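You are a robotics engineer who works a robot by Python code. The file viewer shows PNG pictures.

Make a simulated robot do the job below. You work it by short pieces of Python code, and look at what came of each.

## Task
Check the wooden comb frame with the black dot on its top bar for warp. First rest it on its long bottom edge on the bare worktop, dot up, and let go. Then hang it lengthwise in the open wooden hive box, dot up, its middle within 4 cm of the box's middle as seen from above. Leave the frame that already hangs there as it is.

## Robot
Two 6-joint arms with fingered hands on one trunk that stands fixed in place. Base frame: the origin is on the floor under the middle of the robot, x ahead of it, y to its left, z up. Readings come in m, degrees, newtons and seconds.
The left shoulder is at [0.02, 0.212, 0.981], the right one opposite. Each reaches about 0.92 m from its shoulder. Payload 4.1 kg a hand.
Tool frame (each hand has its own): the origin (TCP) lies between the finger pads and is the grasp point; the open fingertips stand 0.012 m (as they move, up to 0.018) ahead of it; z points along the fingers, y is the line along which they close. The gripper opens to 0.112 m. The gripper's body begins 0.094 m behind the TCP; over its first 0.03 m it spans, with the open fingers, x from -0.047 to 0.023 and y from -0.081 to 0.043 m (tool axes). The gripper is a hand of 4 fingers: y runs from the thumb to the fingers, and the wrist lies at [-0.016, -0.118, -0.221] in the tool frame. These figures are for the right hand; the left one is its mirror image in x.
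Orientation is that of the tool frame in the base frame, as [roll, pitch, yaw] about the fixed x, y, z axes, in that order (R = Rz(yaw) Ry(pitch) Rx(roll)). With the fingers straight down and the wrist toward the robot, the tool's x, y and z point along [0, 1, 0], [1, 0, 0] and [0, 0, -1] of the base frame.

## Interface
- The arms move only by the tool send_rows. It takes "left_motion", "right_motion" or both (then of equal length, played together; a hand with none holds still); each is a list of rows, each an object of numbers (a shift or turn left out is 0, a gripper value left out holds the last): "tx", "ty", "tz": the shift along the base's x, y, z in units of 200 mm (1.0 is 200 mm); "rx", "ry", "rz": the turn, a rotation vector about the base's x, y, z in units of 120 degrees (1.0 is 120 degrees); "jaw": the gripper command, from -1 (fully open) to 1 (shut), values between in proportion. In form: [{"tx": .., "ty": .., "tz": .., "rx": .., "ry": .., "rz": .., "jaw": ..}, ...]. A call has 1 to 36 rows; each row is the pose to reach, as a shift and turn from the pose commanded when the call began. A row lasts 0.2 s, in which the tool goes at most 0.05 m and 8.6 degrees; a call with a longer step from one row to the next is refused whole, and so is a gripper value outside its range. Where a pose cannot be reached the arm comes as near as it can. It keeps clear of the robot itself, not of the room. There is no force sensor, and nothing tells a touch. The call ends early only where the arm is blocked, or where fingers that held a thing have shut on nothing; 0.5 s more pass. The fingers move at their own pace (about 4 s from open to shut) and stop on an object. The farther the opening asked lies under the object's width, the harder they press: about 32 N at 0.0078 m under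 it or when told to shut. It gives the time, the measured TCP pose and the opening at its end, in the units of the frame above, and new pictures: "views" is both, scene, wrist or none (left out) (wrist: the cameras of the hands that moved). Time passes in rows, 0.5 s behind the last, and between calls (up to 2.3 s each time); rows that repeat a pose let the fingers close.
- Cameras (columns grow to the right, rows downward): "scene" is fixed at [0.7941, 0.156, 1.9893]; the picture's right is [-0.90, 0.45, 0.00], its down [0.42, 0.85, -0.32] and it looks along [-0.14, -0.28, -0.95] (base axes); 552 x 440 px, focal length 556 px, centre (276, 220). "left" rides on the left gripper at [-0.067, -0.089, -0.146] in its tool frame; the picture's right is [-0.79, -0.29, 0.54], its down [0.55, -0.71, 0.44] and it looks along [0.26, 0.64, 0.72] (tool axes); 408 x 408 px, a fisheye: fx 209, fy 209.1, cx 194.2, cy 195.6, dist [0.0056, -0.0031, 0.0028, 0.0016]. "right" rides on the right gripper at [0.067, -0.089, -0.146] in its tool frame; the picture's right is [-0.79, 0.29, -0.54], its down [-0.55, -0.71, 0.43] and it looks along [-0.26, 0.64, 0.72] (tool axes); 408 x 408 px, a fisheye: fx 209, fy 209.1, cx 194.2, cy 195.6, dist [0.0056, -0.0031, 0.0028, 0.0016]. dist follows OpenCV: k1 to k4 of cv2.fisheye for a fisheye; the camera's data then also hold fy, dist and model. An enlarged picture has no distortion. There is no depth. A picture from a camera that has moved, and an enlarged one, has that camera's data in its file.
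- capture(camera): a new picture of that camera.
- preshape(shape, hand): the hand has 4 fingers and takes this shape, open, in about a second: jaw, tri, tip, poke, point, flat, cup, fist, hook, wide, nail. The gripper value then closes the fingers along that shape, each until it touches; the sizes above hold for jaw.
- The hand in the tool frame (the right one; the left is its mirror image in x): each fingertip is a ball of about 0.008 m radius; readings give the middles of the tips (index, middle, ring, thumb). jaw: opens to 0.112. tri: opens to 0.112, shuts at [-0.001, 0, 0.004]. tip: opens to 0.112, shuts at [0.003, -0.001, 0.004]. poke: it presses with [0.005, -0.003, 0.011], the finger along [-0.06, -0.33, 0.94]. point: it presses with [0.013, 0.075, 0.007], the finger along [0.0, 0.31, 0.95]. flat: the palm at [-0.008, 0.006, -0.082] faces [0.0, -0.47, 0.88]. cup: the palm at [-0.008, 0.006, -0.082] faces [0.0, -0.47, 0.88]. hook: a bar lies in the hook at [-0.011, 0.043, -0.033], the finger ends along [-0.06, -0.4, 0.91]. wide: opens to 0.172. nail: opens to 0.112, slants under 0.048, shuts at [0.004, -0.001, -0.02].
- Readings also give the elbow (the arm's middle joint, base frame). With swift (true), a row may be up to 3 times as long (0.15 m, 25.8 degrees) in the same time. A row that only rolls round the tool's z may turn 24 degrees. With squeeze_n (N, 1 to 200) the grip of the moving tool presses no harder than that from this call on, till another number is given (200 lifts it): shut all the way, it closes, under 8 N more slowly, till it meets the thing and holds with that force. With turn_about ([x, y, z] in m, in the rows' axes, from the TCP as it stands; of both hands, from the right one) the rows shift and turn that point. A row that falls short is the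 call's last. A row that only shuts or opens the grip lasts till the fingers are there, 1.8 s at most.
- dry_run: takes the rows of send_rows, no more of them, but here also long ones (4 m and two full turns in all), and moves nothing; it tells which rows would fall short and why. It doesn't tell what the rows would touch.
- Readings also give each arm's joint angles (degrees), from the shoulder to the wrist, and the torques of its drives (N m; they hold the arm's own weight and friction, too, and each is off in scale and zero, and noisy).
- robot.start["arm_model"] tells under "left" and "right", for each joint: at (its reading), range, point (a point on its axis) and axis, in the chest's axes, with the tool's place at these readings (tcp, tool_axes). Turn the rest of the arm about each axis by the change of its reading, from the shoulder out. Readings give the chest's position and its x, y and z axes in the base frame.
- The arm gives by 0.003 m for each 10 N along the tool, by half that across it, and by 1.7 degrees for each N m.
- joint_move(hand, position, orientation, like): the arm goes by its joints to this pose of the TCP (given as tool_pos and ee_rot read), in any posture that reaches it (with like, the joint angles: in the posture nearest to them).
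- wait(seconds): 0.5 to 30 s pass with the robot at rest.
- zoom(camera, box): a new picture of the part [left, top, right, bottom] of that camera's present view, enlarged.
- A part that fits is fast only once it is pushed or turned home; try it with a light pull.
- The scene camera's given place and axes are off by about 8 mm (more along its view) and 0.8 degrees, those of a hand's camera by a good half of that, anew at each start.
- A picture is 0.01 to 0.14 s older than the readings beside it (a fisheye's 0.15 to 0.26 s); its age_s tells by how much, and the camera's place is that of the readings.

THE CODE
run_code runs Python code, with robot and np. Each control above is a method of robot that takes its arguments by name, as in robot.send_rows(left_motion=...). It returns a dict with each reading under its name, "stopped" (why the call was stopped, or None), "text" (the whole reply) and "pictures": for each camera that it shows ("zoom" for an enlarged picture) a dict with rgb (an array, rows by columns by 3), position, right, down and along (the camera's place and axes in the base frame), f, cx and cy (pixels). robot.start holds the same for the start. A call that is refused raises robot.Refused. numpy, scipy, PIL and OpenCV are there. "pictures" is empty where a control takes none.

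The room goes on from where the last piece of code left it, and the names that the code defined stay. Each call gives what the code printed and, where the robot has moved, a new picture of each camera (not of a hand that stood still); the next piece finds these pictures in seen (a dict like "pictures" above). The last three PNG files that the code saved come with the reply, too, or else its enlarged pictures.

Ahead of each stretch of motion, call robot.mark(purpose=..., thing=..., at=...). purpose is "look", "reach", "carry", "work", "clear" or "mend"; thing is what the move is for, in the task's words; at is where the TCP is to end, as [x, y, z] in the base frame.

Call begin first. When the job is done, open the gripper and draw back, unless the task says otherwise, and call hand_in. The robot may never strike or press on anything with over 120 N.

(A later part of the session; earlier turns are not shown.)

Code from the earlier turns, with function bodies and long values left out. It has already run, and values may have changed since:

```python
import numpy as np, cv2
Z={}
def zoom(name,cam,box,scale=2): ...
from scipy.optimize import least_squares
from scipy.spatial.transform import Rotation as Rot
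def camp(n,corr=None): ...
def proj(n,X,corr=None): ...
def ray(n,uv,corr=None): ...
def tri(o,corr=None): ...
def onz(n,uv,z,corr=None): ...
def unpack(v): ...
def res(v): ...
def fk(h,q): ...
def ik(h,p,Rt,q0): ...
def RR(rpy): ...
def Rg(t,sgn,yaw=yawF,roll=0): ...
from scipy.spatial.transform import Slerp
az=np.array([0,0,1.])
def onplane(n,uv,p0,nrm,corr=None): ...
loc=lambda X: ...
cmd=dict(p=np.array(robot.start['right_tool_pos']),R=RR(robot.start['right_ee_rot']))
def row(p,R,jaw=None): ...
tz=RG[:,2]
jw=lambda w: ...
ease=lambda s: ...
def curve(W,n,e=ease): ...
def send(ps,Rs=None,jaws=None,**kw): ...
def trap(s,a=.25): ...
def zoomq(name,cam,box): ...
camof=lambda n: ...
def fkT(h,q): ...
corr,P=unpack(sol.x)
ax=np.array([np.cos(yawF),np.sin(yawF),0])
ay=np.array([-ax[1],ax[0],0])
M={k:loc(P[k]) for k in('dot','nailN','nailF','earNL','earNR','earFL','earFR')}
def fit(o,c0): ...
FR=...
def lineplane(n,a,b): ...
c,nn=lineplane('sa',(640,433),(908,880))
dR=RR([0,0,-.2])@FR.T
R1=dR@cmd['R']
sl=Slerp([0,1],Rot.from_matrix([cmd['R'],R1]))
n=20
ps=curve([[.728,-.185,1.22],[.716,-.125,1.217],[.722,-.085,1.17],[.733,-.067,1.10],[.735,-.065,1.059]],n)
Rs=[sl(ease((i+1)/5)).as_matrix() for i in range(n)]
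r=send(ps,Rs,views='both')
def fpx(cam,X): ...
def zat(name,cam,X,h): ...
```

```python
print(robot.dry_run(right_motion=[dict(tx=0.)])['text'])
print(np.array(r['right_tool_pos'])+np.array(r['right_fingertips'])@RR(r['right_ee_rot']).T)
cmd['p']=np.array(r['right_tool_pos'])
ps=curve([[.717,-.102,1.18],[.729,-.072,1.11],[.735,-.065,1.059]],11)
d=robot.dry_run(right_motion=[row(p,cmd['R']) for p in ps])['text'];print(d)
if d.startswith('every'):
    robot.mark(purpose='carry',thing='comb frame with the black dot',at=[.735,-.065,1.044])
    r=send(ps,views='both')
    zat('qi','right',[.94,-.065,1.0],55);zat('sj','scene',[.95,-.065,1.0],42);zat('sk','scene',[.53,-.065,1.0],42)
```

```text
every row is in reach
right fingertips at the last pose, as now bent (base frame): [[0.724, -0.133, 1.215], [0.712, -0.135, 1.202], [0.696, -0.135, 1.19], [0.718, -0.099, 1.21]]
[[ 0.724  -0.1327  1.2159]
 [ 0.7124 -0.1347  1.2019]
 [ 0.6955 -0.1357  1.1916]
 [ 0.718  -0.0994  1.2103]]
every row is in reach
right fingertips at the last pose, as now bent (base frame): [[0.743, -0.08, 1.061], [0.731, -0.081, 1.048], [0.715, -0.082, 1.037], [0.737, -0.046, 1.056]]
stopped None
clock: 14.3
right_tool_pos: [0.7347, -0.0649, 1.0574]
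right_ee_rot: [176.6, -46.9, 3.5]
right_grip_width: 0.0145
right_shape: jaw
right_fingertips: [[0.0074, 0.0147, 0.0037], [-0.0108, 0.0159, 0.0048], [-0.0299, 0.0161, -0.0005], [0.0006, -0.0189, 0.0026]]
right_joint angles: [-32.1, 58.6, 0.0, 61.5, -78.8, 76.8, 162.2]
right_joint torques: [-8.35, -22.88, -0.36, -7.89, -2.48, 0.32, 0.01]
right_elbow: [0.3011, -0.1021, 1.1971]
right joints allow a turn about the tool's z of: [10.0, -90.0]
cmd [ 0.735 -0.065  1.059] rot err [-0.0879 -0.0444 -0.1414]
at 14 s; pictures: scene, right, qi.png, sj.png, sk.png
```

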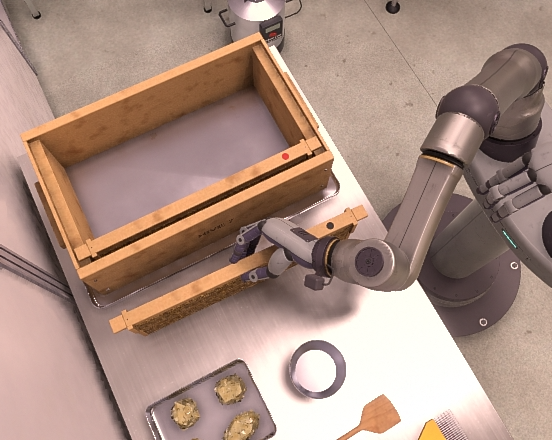

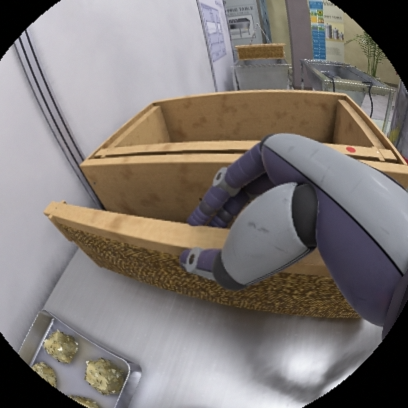

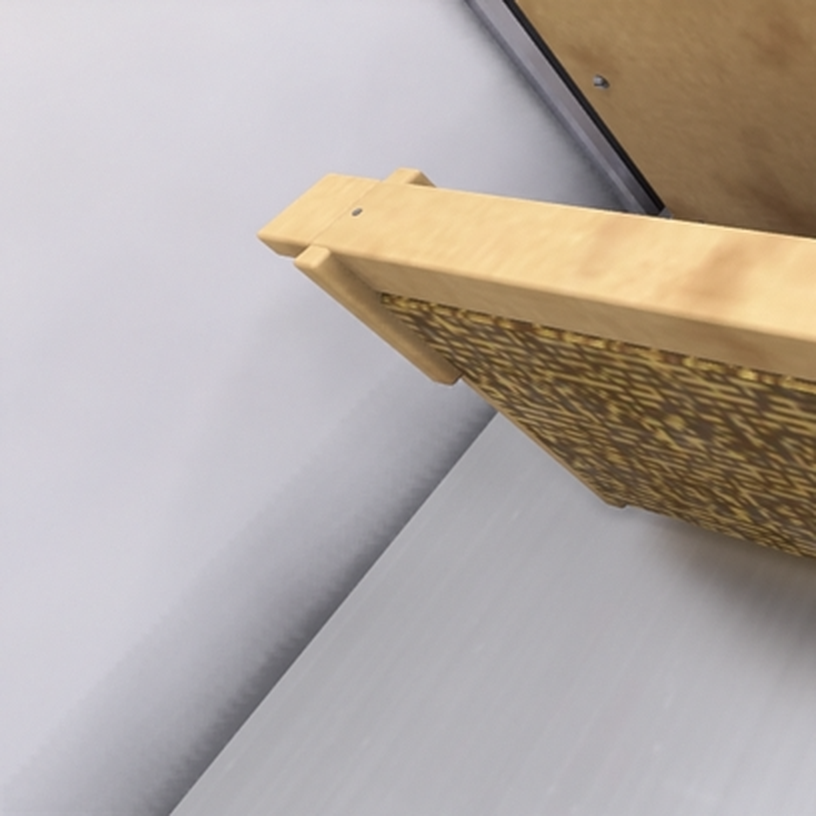

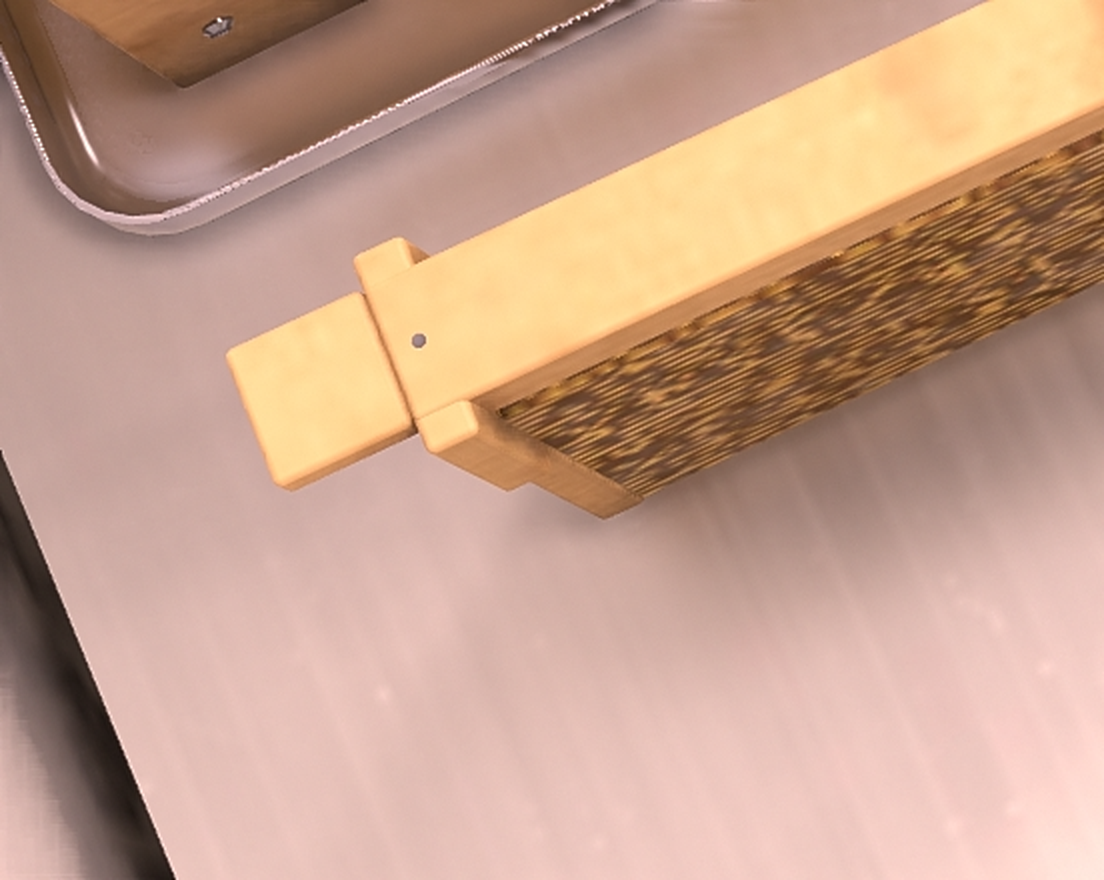

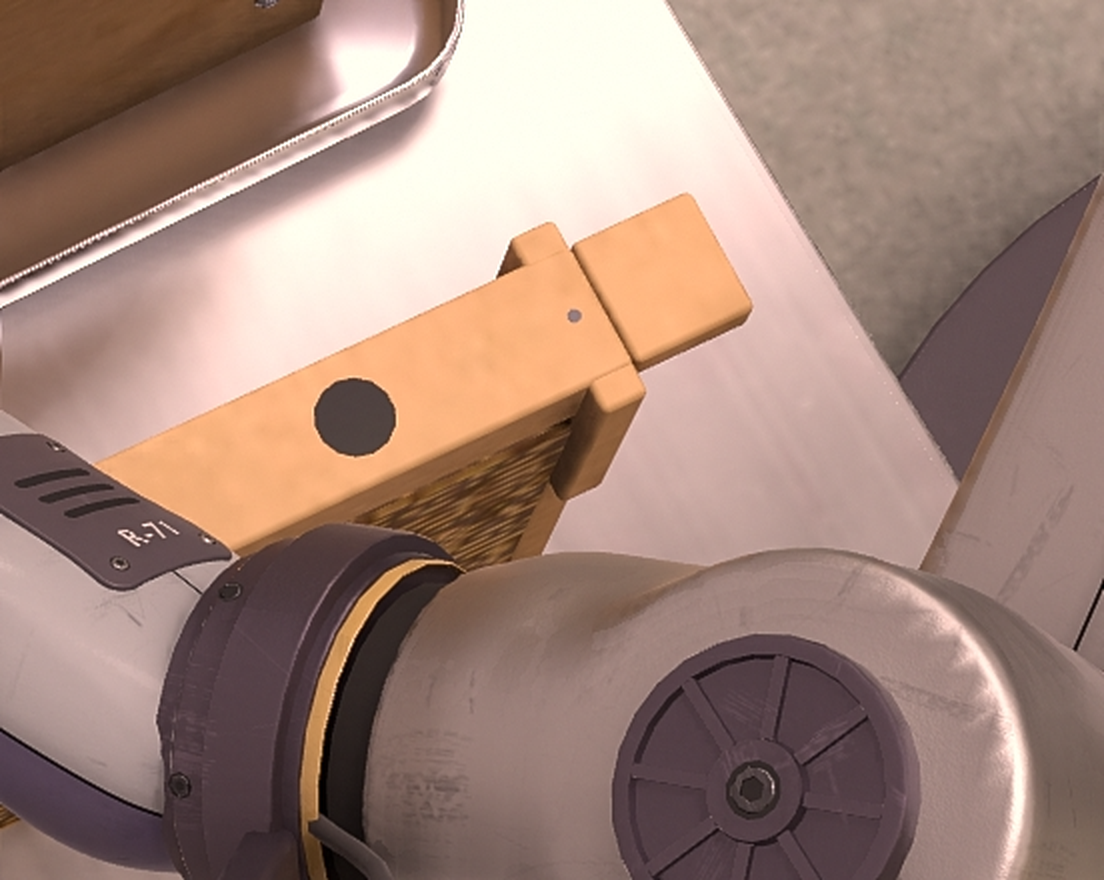

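```python
Fc,FR=fit([('sj','nailF',(419,341)),('sj','earFR',(226,354)),('sj','earFL',(276,484)),('sj','botFL',(604,520)),('sj','wFL',(508,491)),
('sk','nailN',(574,316)),('sk','dot',(355,417)),('sk','earNR',(691,192)),('sk','earNL',(753,307)),('sk','wNL',(600,483)),
('qi','nailF',(357,212)),('qi','earFL',(257,236)),('qi','earFR',(329,173)),('qi','wFL',(439,383)),('qi','botFL',(609,505))],cmd['p'])
print('specks',tri(dict(sj=(384,694),qi=(656,747)),corr))
print('screw',proj('qi',P['scrFT'],corr))
c,nn=lineplane('sb',(78,170),(368,880))
for uv in [(169,815),(497,413)]:print('back',onplane('qi',uv,c,nn,corr))
zoom('qj','right',[290,280,390,360])
print(proj('qj',Fc+FR@M['botNL'],corr))
```

```text
centre [ 0.7342 -0.0643  1.0653] rpy [-0.16  0.66 -0.66] res mm [0.7 0.4 0.1 1.2 1.2 0.2 0.4 0.2 0.2 0.8 0.2 0.2 0.6 0.9 0.9]
botNL [ 0.5175 -0.0502  0.9293]
botNR [ 0.5173 -0.0742  0.9293]
botFL [ 0.9479 -0.0551  0.9243]
botFR [ 0.9476 -0.0791  0.9244]
specks [ 1.0216 -0.0435  0.7453]
screw [596.6217  81.7238]
back [1.0413 0.0635 0.9095]
back [ 1.0446 -0.0813  0.9091]
[437.3798 232.9095]
at 14 s; pictures: qj.png
```

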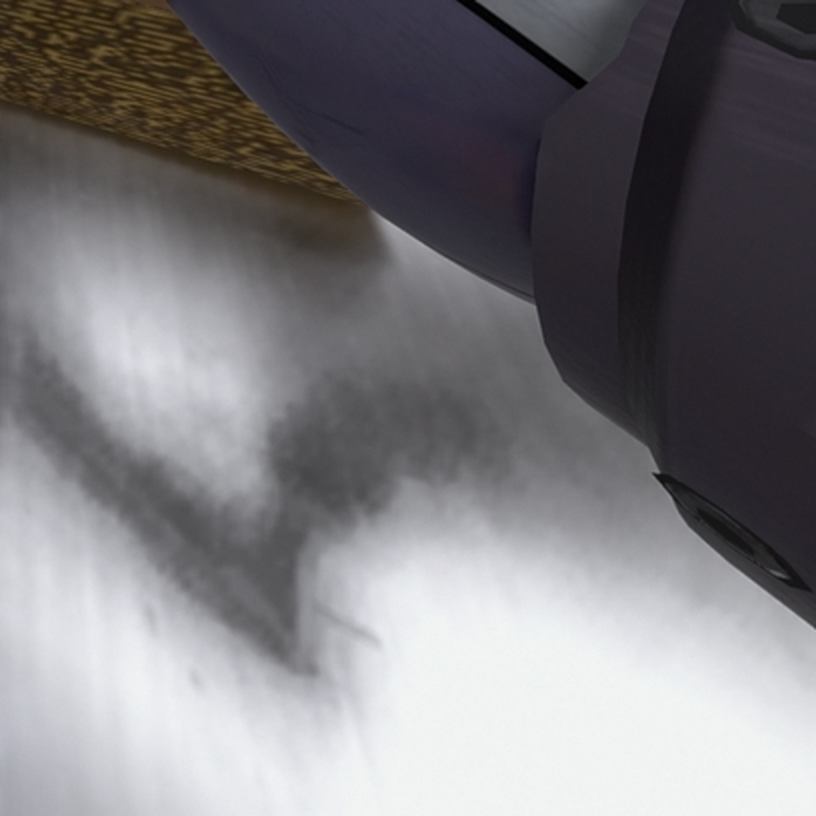

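```python
robot.mark(purpose='carry',thing='comb frame with the black dot',at=[.735,-.065,1.041])
R2=RR([0,-.4,0])@cmd['R'];sl=Slerp([0,1],Rot.from_matrix([cmd['R'],R2]))
zoom('qk0','right',[35,180,145,290])
r=send(curve([[.735,-.065,1.041]],5),[sl(min(1,(i+1)/3)).as_matrix() for i in range(5)],views='both')
zoom('qk','right',[35,180,145,290]);zat('sj','scene',[.95,-.065,1.0],42)
```

```text
stopped None
clock: 15.6
right_tool_pos: [0.7346, -0.0644, 1.0442]
right_ee_rot: [176.4, -47.4, 3.6]
right_grip_width: 0.015
right_shape: jaw
right_fingertips: [[0.0074, 0.0147, 0.0037], [-0.0108, 0.0159, 0.0048], [-0.0299, 0.0161, -0.0005], [-0.0009, -0.0189, 0.0029]]
right_joint angles: [-31.6, 58.5, 0.0, 64.5, -80.2, 75.8, 165.5]
right_joint torques: [-6.66, -17.35, -0.36, -4.75, -0.51, -0.16, -0.23]
right_elbow: [0.307, -0.1009, 1.1951]
right joints allow a turn about the tool's z of: [20.0, -90.0]
cmd [ 0.735 -0.065  1.041] rot err [-0.1914 -0.152  -0.189 ]
at 16 s; pictures: scene, right, qk0.png, qk.png, sj.png
```

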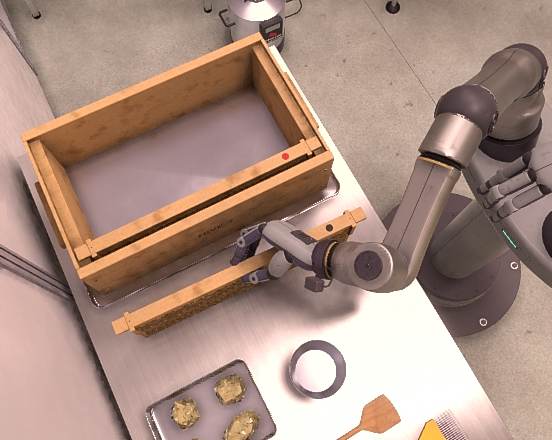

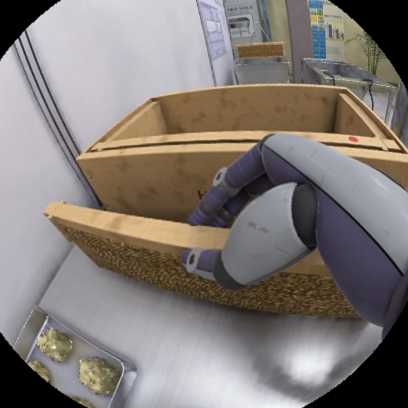

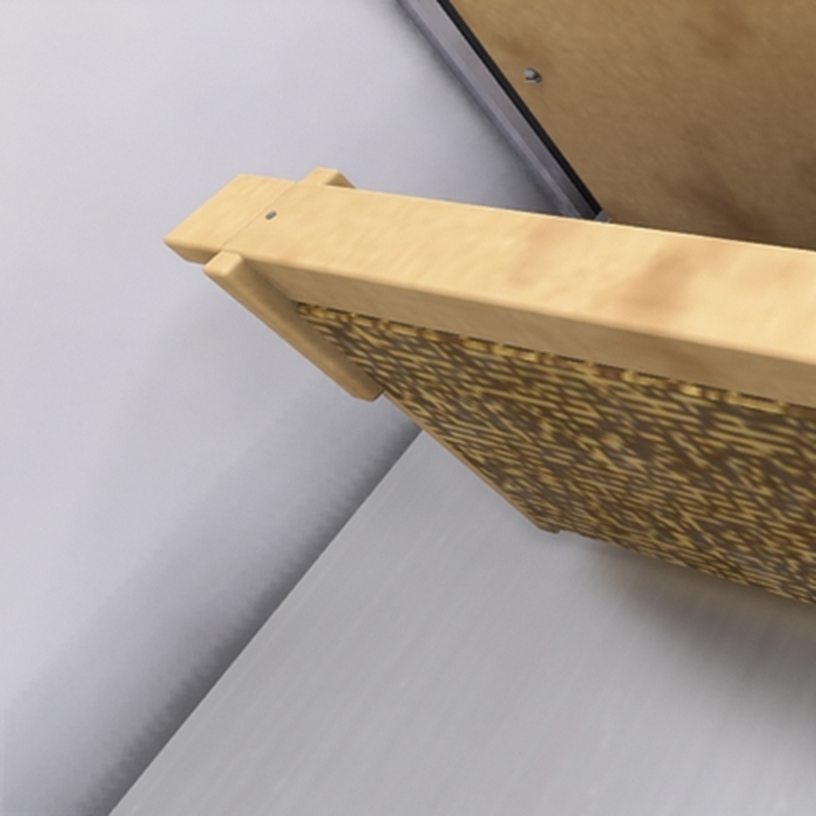

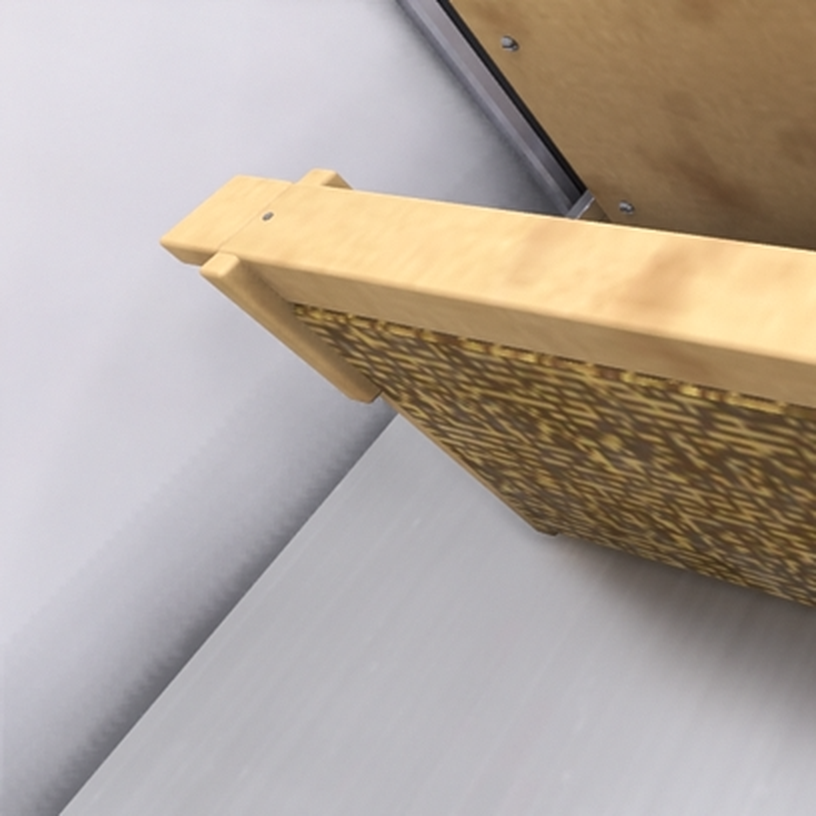

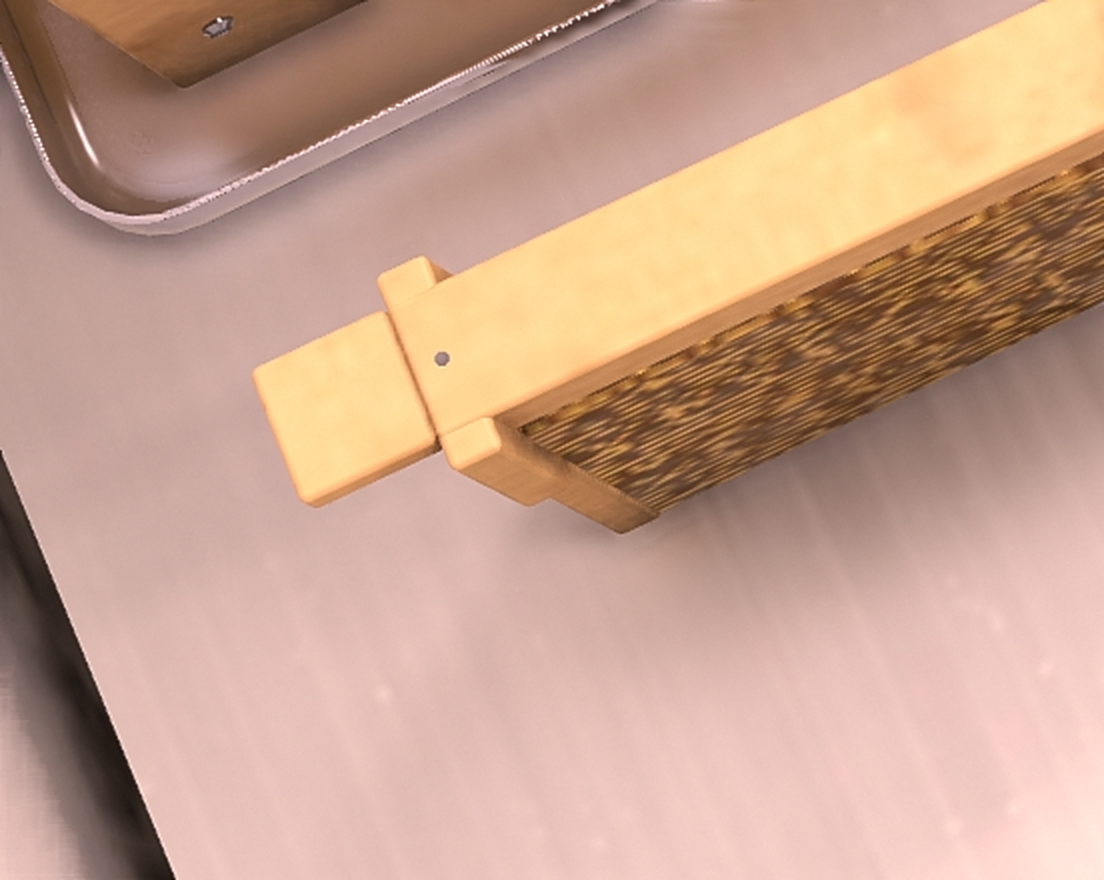

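```python
p0=cmd['p'].copy();off=p0-0.035*tz
RG2=Rg(48,-1,np.radians(-.6))
robot.mark(purpose='clear',thing='comb frame with the black dot',at=off.tolist())
sl=Slerp([0,1],Rot.from_matrix([cmd['R'],RG2]))
ps=[p0+[0,0,.001]]*3+[p0+[0,0,.001]+(off-p0)*ease((i+1)/6) for i in range(6)]
Rs=[cmd['R']]*3+[sl(ease((i+1)/6)).as_matrix() for i in range(6)]
r=send(ps,Rs,[jw(w) for w in(.018,.028,.045,.051,.057,.063,.069,.075,.08)],views='both')
zat('qi','right',[.94,-.065,1.0],55);zat('sj','scene',[.95,-.065,1.0],42);zat('sk','scene',[.53,-.065,1.0],42)
```

```text
stopped None
clock: 19.0
right_tool_pos: [0.7087, -0.0668, 1.0641]
right_ee_rot: [180.0, -48.0, -0.5]
right_grip_width: 0.0818
right_shape: jaw
right_fingertips: [[0.01, 0.0471, 0.0046], [-0.0114, 0.0475, 0.0042], [-0.0329, 0.0479, -0.0002], [-0.0009, -0.0483, 0.0039]]
right_joint angles: [-33.5, 53.6, 0.0, 70.6, -78.1, 76.9, 169.2]
right_joint torques: [-6.95, -18.87, -0.35, -6.88, -1.65, 0.41, -0.14]
right_elbow: [0.2876, -0.1111, 1.2238]
right joints allow a turn about the tool's z of: [30.0, -90.0]
cmd [ 0.7088 -0.0655  1.0652] rot err [-0.  -0.   0.1]
at 19 s; pictures: scene, right, qi.png, sj.png, sk.png
```

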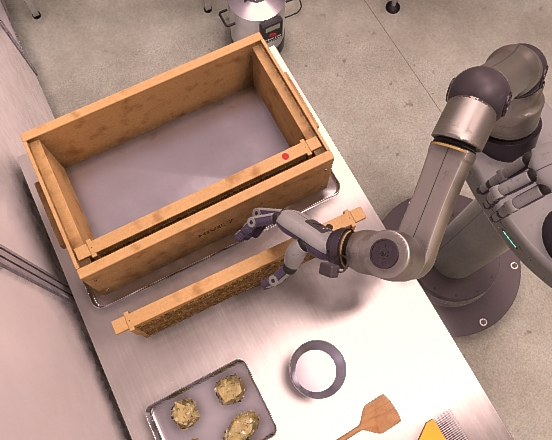

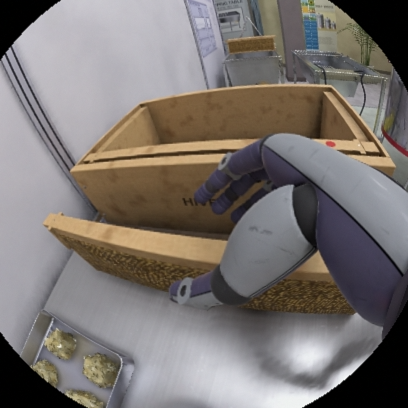

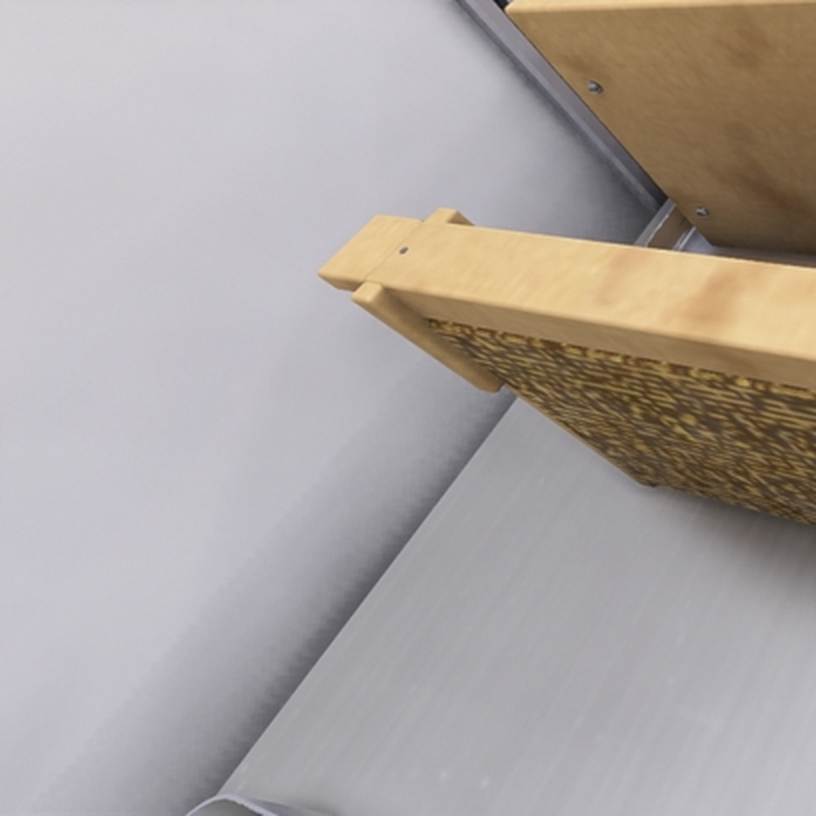

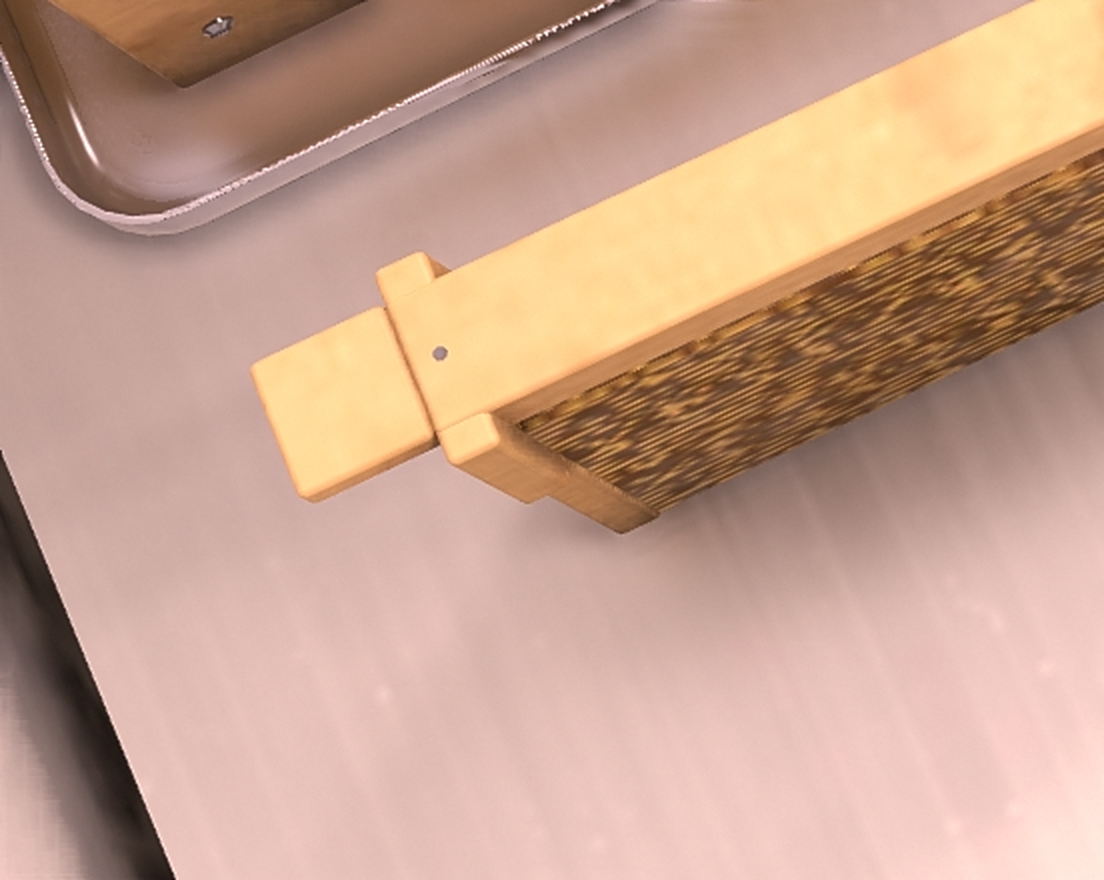

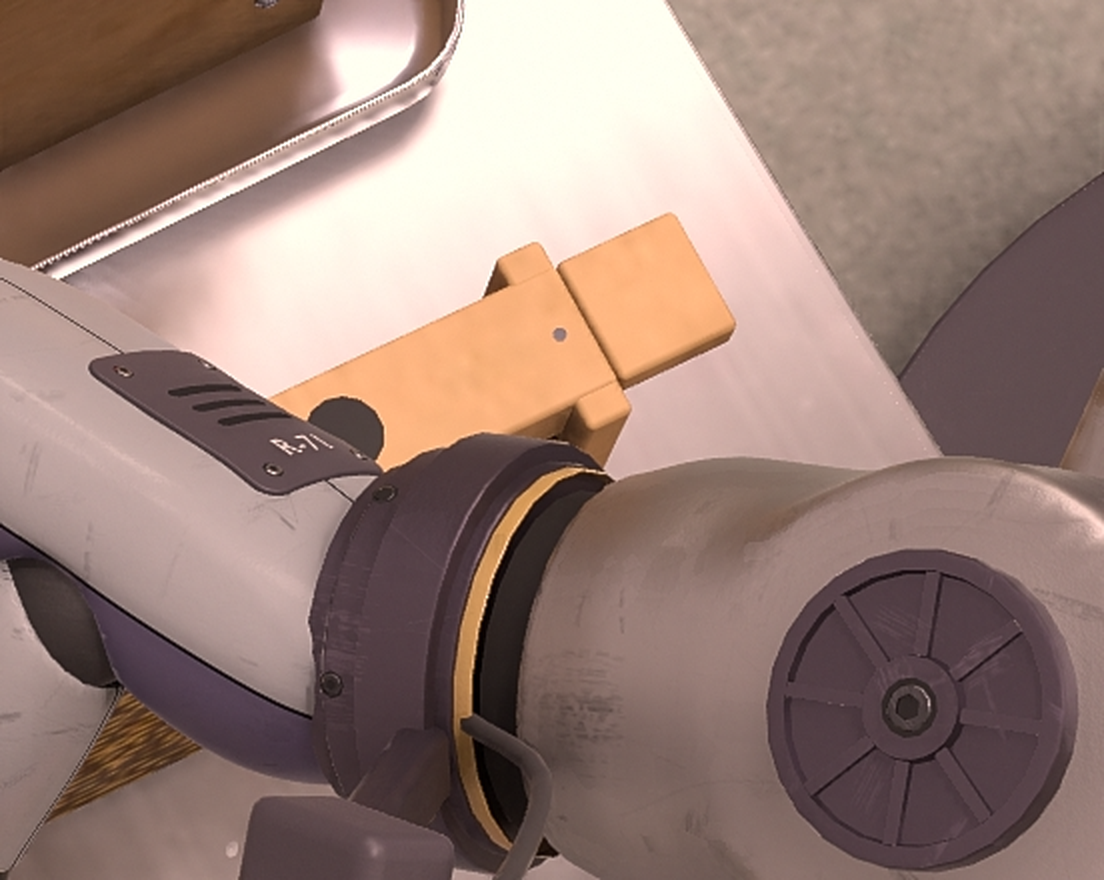

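```python
robot.mark(purpose='look',thing='comb frame with the black dot',at=cmd['p'].tolist())
w=robot.wait(seconds=2)
a=Z['sj']['rgb'].astype(float);b=zat('sj2','scene',[.95,-.065,1.0],42)['rgb'].astype(float)
print('shift px',cv2.phaseCorrelate(a[100:280,100:400].mean(2),b[100:280,100:400].mean(2)))
Fc,FR=fit([('sj','nailF',(440,353)),('sj','earFR',(249,366)),('sj','earFL',(299,495)),('sj','botFL',(621,535)),('sj','wFL',(527,504)),
('sk','nailN',(560,334.5)),('sk','earNR',(675,211)),('sk','earNL',(736,326)),
('qi','nailF',(403,250.5)),('qi','earFL',(317,273)),('qi','earFR',(376,215)),('qi','wFL',(481,390)),('qi','botFL',(644,487))],cmd['p'])
print(proj('qi',P['scrFT'],corr),proj('qi',P['bFL'],corr))
BC=np.mean([P[k] for k in('bNL','bNR','bFR','bFL')],0);print('box',BC)
zt=BC[2];zl=P['ledgeFR'][2]
for nm,n,uv,z in [('rim inner NR','sa',(372,70),zt),('rim inner NL','sa',(678,581),zt),('ledge edge NR','sa',(331,102),zl),('ledge edge N2','sa',(502,399),zl),
 ('rim inner FR','sb',(119,96),zt),('rim inner FL','sb',(359,668),zt),('ledge edge F2','sb',(316,411),zl),('ledge FR','sb',(177,90),zl)]:
    print(nm,np.array([ax,ay,az])@(onz(n,uv,z,corr)-BC))
for t in (48.5,49.5):
  q=r['right_joint angles']
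  for p,yw in [([.734,-.065,1.04],-.6),([.715,-.075,1.13],0),([.703,-.105,1.205],1),([.705,-.14,1.218],2),([.725,-.23,1.22],2.5),([.746,-.324,1.213],2.5),([.746,-.324,1.05],2.5),([.70,-.324,1.11],2.5),([.66,-.324,1.2],2.5)]:
    q,e=ik('right',np.array(p),Rg(t,-1,np.radians(yw)),q);print(t,p,q.round(),round(e,4))
```

```text
shift px ((-0.008928784784501431, -0.011436672365178424), 1.0049520626575692)
centre [ 0.7338 -0.0653  1.052 ] rpy [ 0.34  0.26 -0.49] res mm [1.4 1.1 0.9 1.1 1.  0.3 0.4 0.2 0.7 1.  0.8 1.4 2.3]
botNL [ 0.5181 -0.0506  0.9145]
botNR [ 0.5179 -0.0746  0.9144]
botFL [ 0.9485 -0.0543  0.9125]
botFR [ 0.9483 -0.0783  0.9124]
[592.2309  92.3339] [502.9032  15.1829]
box [ 0.7464 -0.3242  1.0631]
rim inner NR [-0.2431 -0.135   0.    ]
rim inner NL [-0.2431  0.1347  0.    ]
ledge edge NR [-0.2233 -0.1352 -0.0101]
ledge edge N2 [-0.2217  0.0256 -0.0101]
rim inner FR [ 0.2427 -0.1344  0.    ]
rim inner FL [0.2423 0.1352 0.    ]
ledge edge F2 [ 0.2218  0.0257 -0.0101]
ledge FR [ 0.2226 -0.1328 -0.0101]
48.5 [0.734, -0.065, 1.04] [-31.  59.   0.  65. -79.  75. 168.] 0.0
48.5 [0.715, -0.075, 1.13] [-34.  54.   0.  58. -76.  80. 157.] 0.0
48.5 [0.703, -0.105, 1.205] [-35.  51.   0.  48. -74.  83. 144.] 0.0
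48.5 [0.705, -0.14, 1.218] [-32.  47.   0.  51. -74.  80. 142.] 0.0
48.5 [0.725, -0.23, 1.22] [-24.  42.   0.  54. -73.  72. 137.] 0.0
48.5 [0.746, -0.324, 1.213] [-15.  42.   0.  48. -71.  65. 129.] 0.0
48.5 [0.746, -0.324, 1.05] [ -7.  39.   0.  85. -94.  52. 167.] 0.0
48.5 [0.7, -0.324, 1.11] [-10.  29.   0.  91. -89.  55. 162.] 0.0
48.5 [0.66, -0.324, 1.2] [-16.  23.   0.  86. -80.  61. 149.] 0.0
49.5 [0.734, -0.065, 1.04] [-31.  58.   0.  66. -80.  75. 170.] 0.0
49.5 [0.715, -0.075, 1.13] [-34.  53.   0.  60. -77.  79. 159.] 0.0
49.5 [0.703, -0.105, 1.205] [-35.  50.   0.  51. -75.  82. 146.] 0.0
49.5 [0.705, -0.14, 1.218] [-32.  46.   0.  54. -75.  79. 144.] 0.0
49.5 [0.725, -0.23, 1.22] [-24.  41.   0.  56. -75.  71. 140.] 0.0
49.5 [0.746, -0.324, 1.213] [-15.  41.   0.  51. -72.  64. 131.] 0.0
49.5 [0.746, -0.324, 1.05] [ -6.  38.   0.  87. -96.  52. 169.] 0.0
49.5 [0.7, -0.324, 1.11] [-10.  29.   0.  92. -91.  55. 164.] 0.0
49.5 [0.66, -0.324, 1.2] [-16.  22.   0.  87. -81.  61. 151.] 0.0
at 21 s; pictures: scene, sj2.png
```

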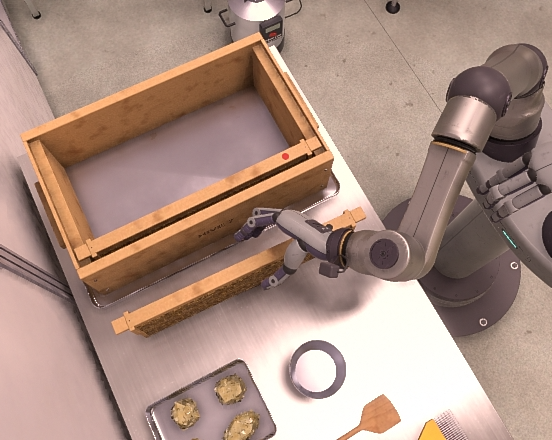

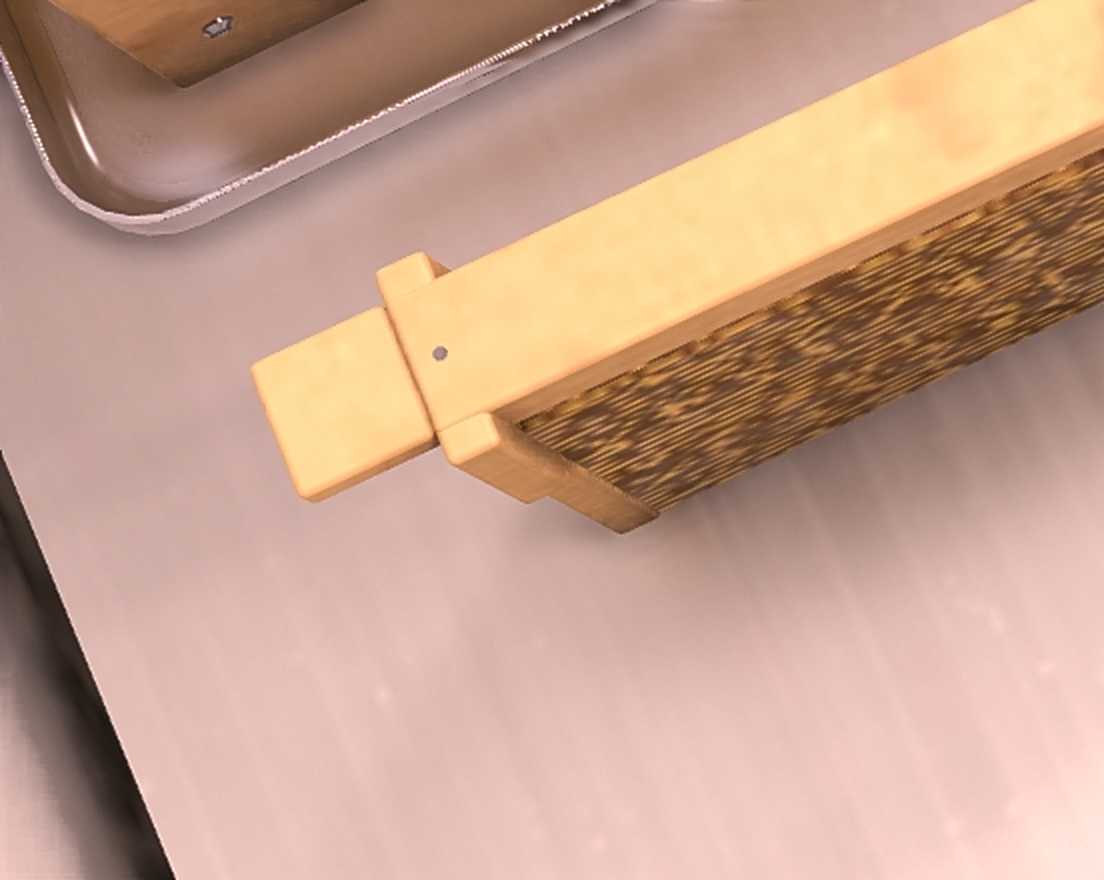

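```python
G2=np.array([.7335,-.0653,1.041]);R3=Rg(48.5,-1,np.radians(-.5))
robot.mark(purpose='reach',thing='comb frame with the black dot',at=G2.tolist())
sl=Slerp([0,1],Rot.from_matrix([cmd['R'],R3]))
ps=curve([G2],6)+[G2,G2];Rs=[sl(ease((i+1)/6)).as_matrix() for i in range(6)]+[R3,R3]
r=send(ps,Rs,[jw(w) for w in (.075,.069,.063,.058,.052,.047)]+[1,1],views='both')
zoom('qg','right',[165,190,255,285]);zat('sj3','scene',[.95,-.065,1.0],42);zat('sl','scene',[.72,-.065,1.04],35)
```

```text
stopped None
clock: 24.4
right_tool_pos: [0.734, -0.0647, 1.0398]
right_ee_rot: [-180.0, -48.7, -0.5]
right_grip_width: 0.0156
right_shape: jaw
right_fingertips: [[0.0073, 0.0158, 0.0041], [-0.0111, 0.0183, 0.0039], [-0.0295, 0.0177, 0.0], [0.0001, -0.0176, 0.0028]]
right_joint angles: [-31.6, 58.3, 0.0, 65.5, -79.5, 75.3, 169.1]
right_joint torques: [-7.74, -20.4, -0.31, -6.41, -1.73, -0.1, -0.01]
right_elbow: [0.3065, -0.1006, 1.1962]
right joints allow a turn about the tool's z of: [20.0, -90.0]
cmd [ 0.7335 -0.0653  1.041 ] rot err [-0.0017 -0.2     0.    ]
at 24 s; pictures: scene, right, qg.png, sj3.png, sl.png
```

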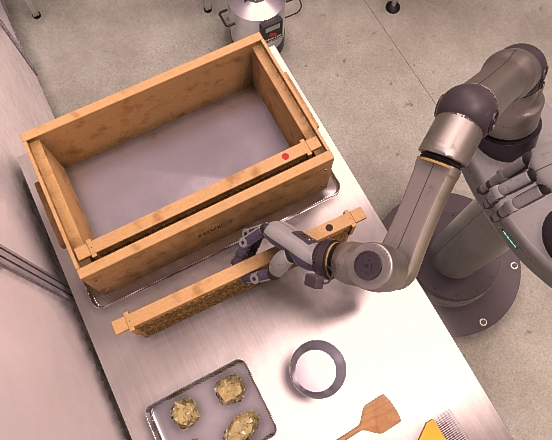

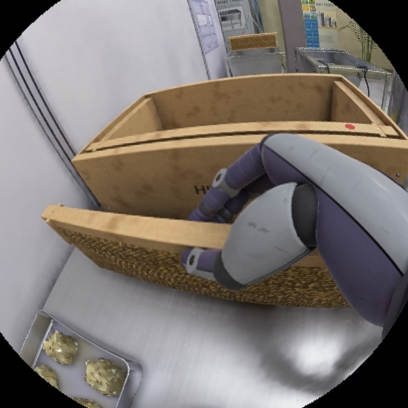

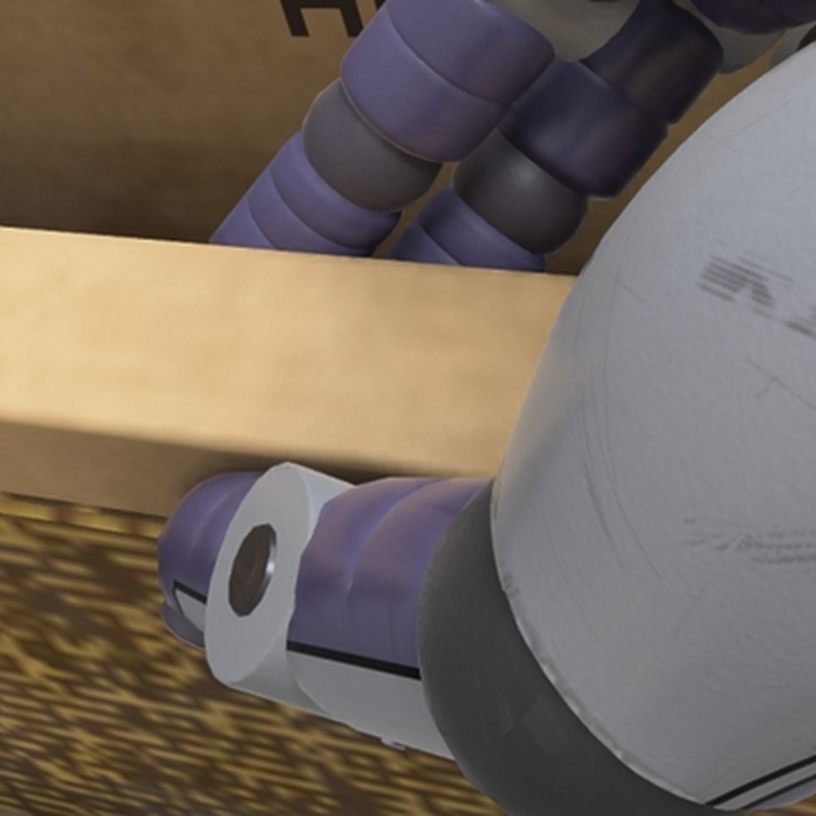

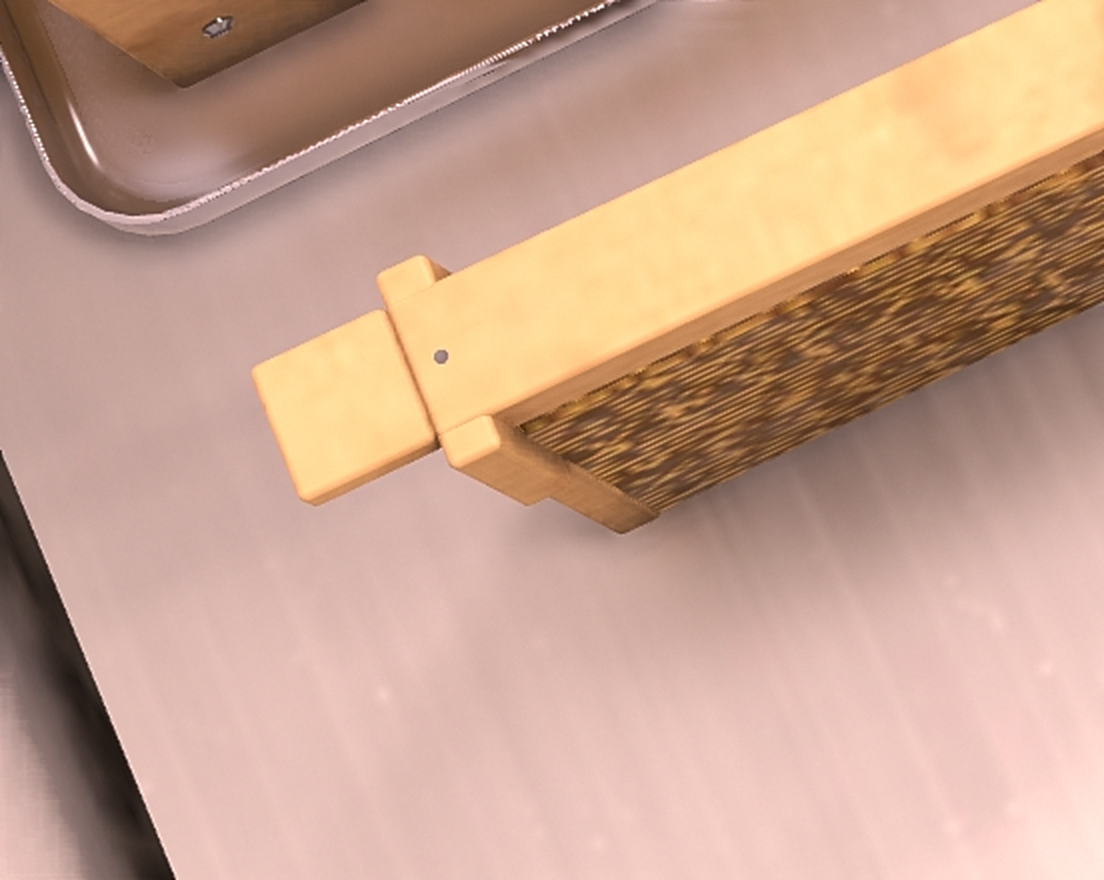

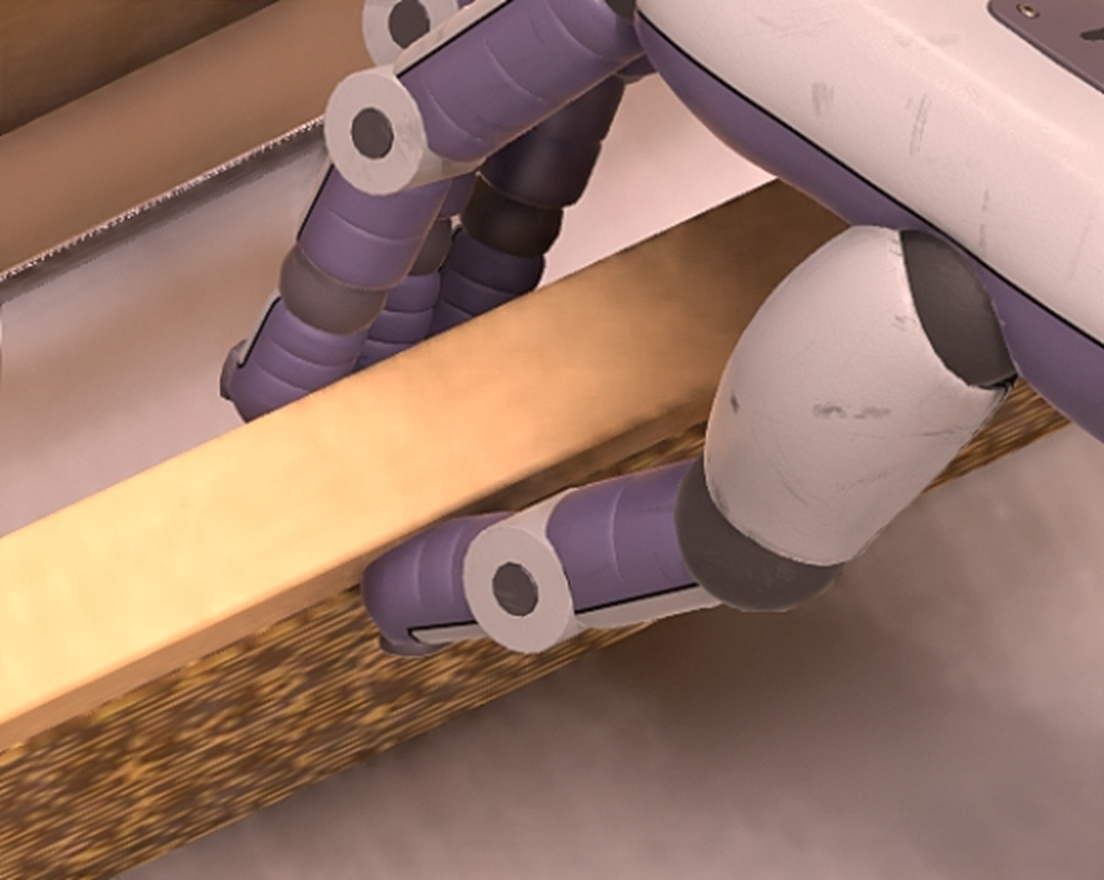

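```python
R4=RR([-1.8,.7,3.1])@R3
n=24
ps=curve([[.718,-.07,1.12],[.702,-.095,1.2],[.703,-.14,1.222],[.722,-.23,1.223],[.7455,-.3245,1.208]],n,lambda s:trap(s,.25))
sl=Slerp([0,1],Rot.from_matrix([R3,R4]));Rs=[sl(ease((i-3)/18)).as_matrix() for i in range(n)]
q=r['right_joint angles'];Q=[]
for p,R in zip(ps,Rs):
    q,e=ik('right',p,R,q);Q.append(q)
Q=np.array(Q);print(Q[:,3].round());print(np.array(ps).round(3).tolist())
d=robot.dry_run(right_motion=[row(p,R) for p,R in zip(ps,Rs)])['text'];print(d)
if d.startswith('every') and Q[:,3].min()>36:
    robot.mark(purpose='carry',thing='comb frame with the black dot',at=[.746,-.3243,1.053])
    r=send(ps,Rs,views='both')
    zoom('qm','right',[35,170,165,310]);zat('sm','scene',[.965,-.32,1.14],42);zat('sn','scene',[.53,-.33,1.14],42)
```

```text
[65. 64. 64. 63. 61. 59. 56. 53. 50. 47. 45. 46. 50. 53. 53. 53. 53. 53. 53. 52. 52. 51. 51. 51.]
[[0.733, -0.065, 1.043], [0.732, -0.065, 1.049], [0.73, -0.066, 1.058], [0.728, -0.066, 1.071], [0.724, -0.067, 1.088], [0.72, -0.069, 1.108], [0.716, -0.071, 1.13], [0.71, -0.076, 1.153], [0.705, -0.083, 1.176], [0.702, -0.091, 1.195], [0.702, -0.105, 1.209], [0.703, -0.127, 1.22], [0.704, -0.149, 1.222], [0.707, -0.171, 1.223], [0.713, -0.194, 1.223], [0.719, -0.216, 1.223], [0.724, -0.238, 1.223], [0.729, -0.26, 1.221], [0.734, -0.28, 1.218], [0.738, -0.296, 1.215], [0.741, -0.308, 1.212], [0.744, -0.317, 1.21], [0.745, -0.323, 1.208], [0.746, -0.324, 1.208]]
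every row is in reach
right fingertips at the last pose, as now bent (base frame): [[0.754, -0.34, 1.21], [0.742, -0.343, 1.197], [0.726, -0.344, 1.186], [0.747, -0.306, 1.205]]
stopped None
clock: 29.5
right_tool_pos: [0.7457, -0.3249, 1.2072]
right_ee_rot: [177.5, -47.5, 4.5]
right_grip_width: 0.0147
right_shape: jaw
right_fingertips: [[0.0071, 0.0153, 0.0055], [-0.0111, 0.0172, 0.004], [-0.0299, 0.017, 0.0002], [0.0001, -0.0176, 0.0028]]
right_joint angles: [-14.8, 41.9, 0.0, 50.3, -72.6, 65.1, 129.3]
right_joint torques: [-8.15, -20.24, -0.34, -7.56, -2.56, -1.0, 0.09]
right_elbow: [0.2852, -0.2313, 1.2441]
right joints allow a turn about the tool's z of: [0.0, -70.0]
cmd [ 0.7455 -0.3245  1.208 ] rot err [0.1038 0.2932 0.0257]
at 30 s; pictures: scene, right, qm.png, sm.png, sn.png
```

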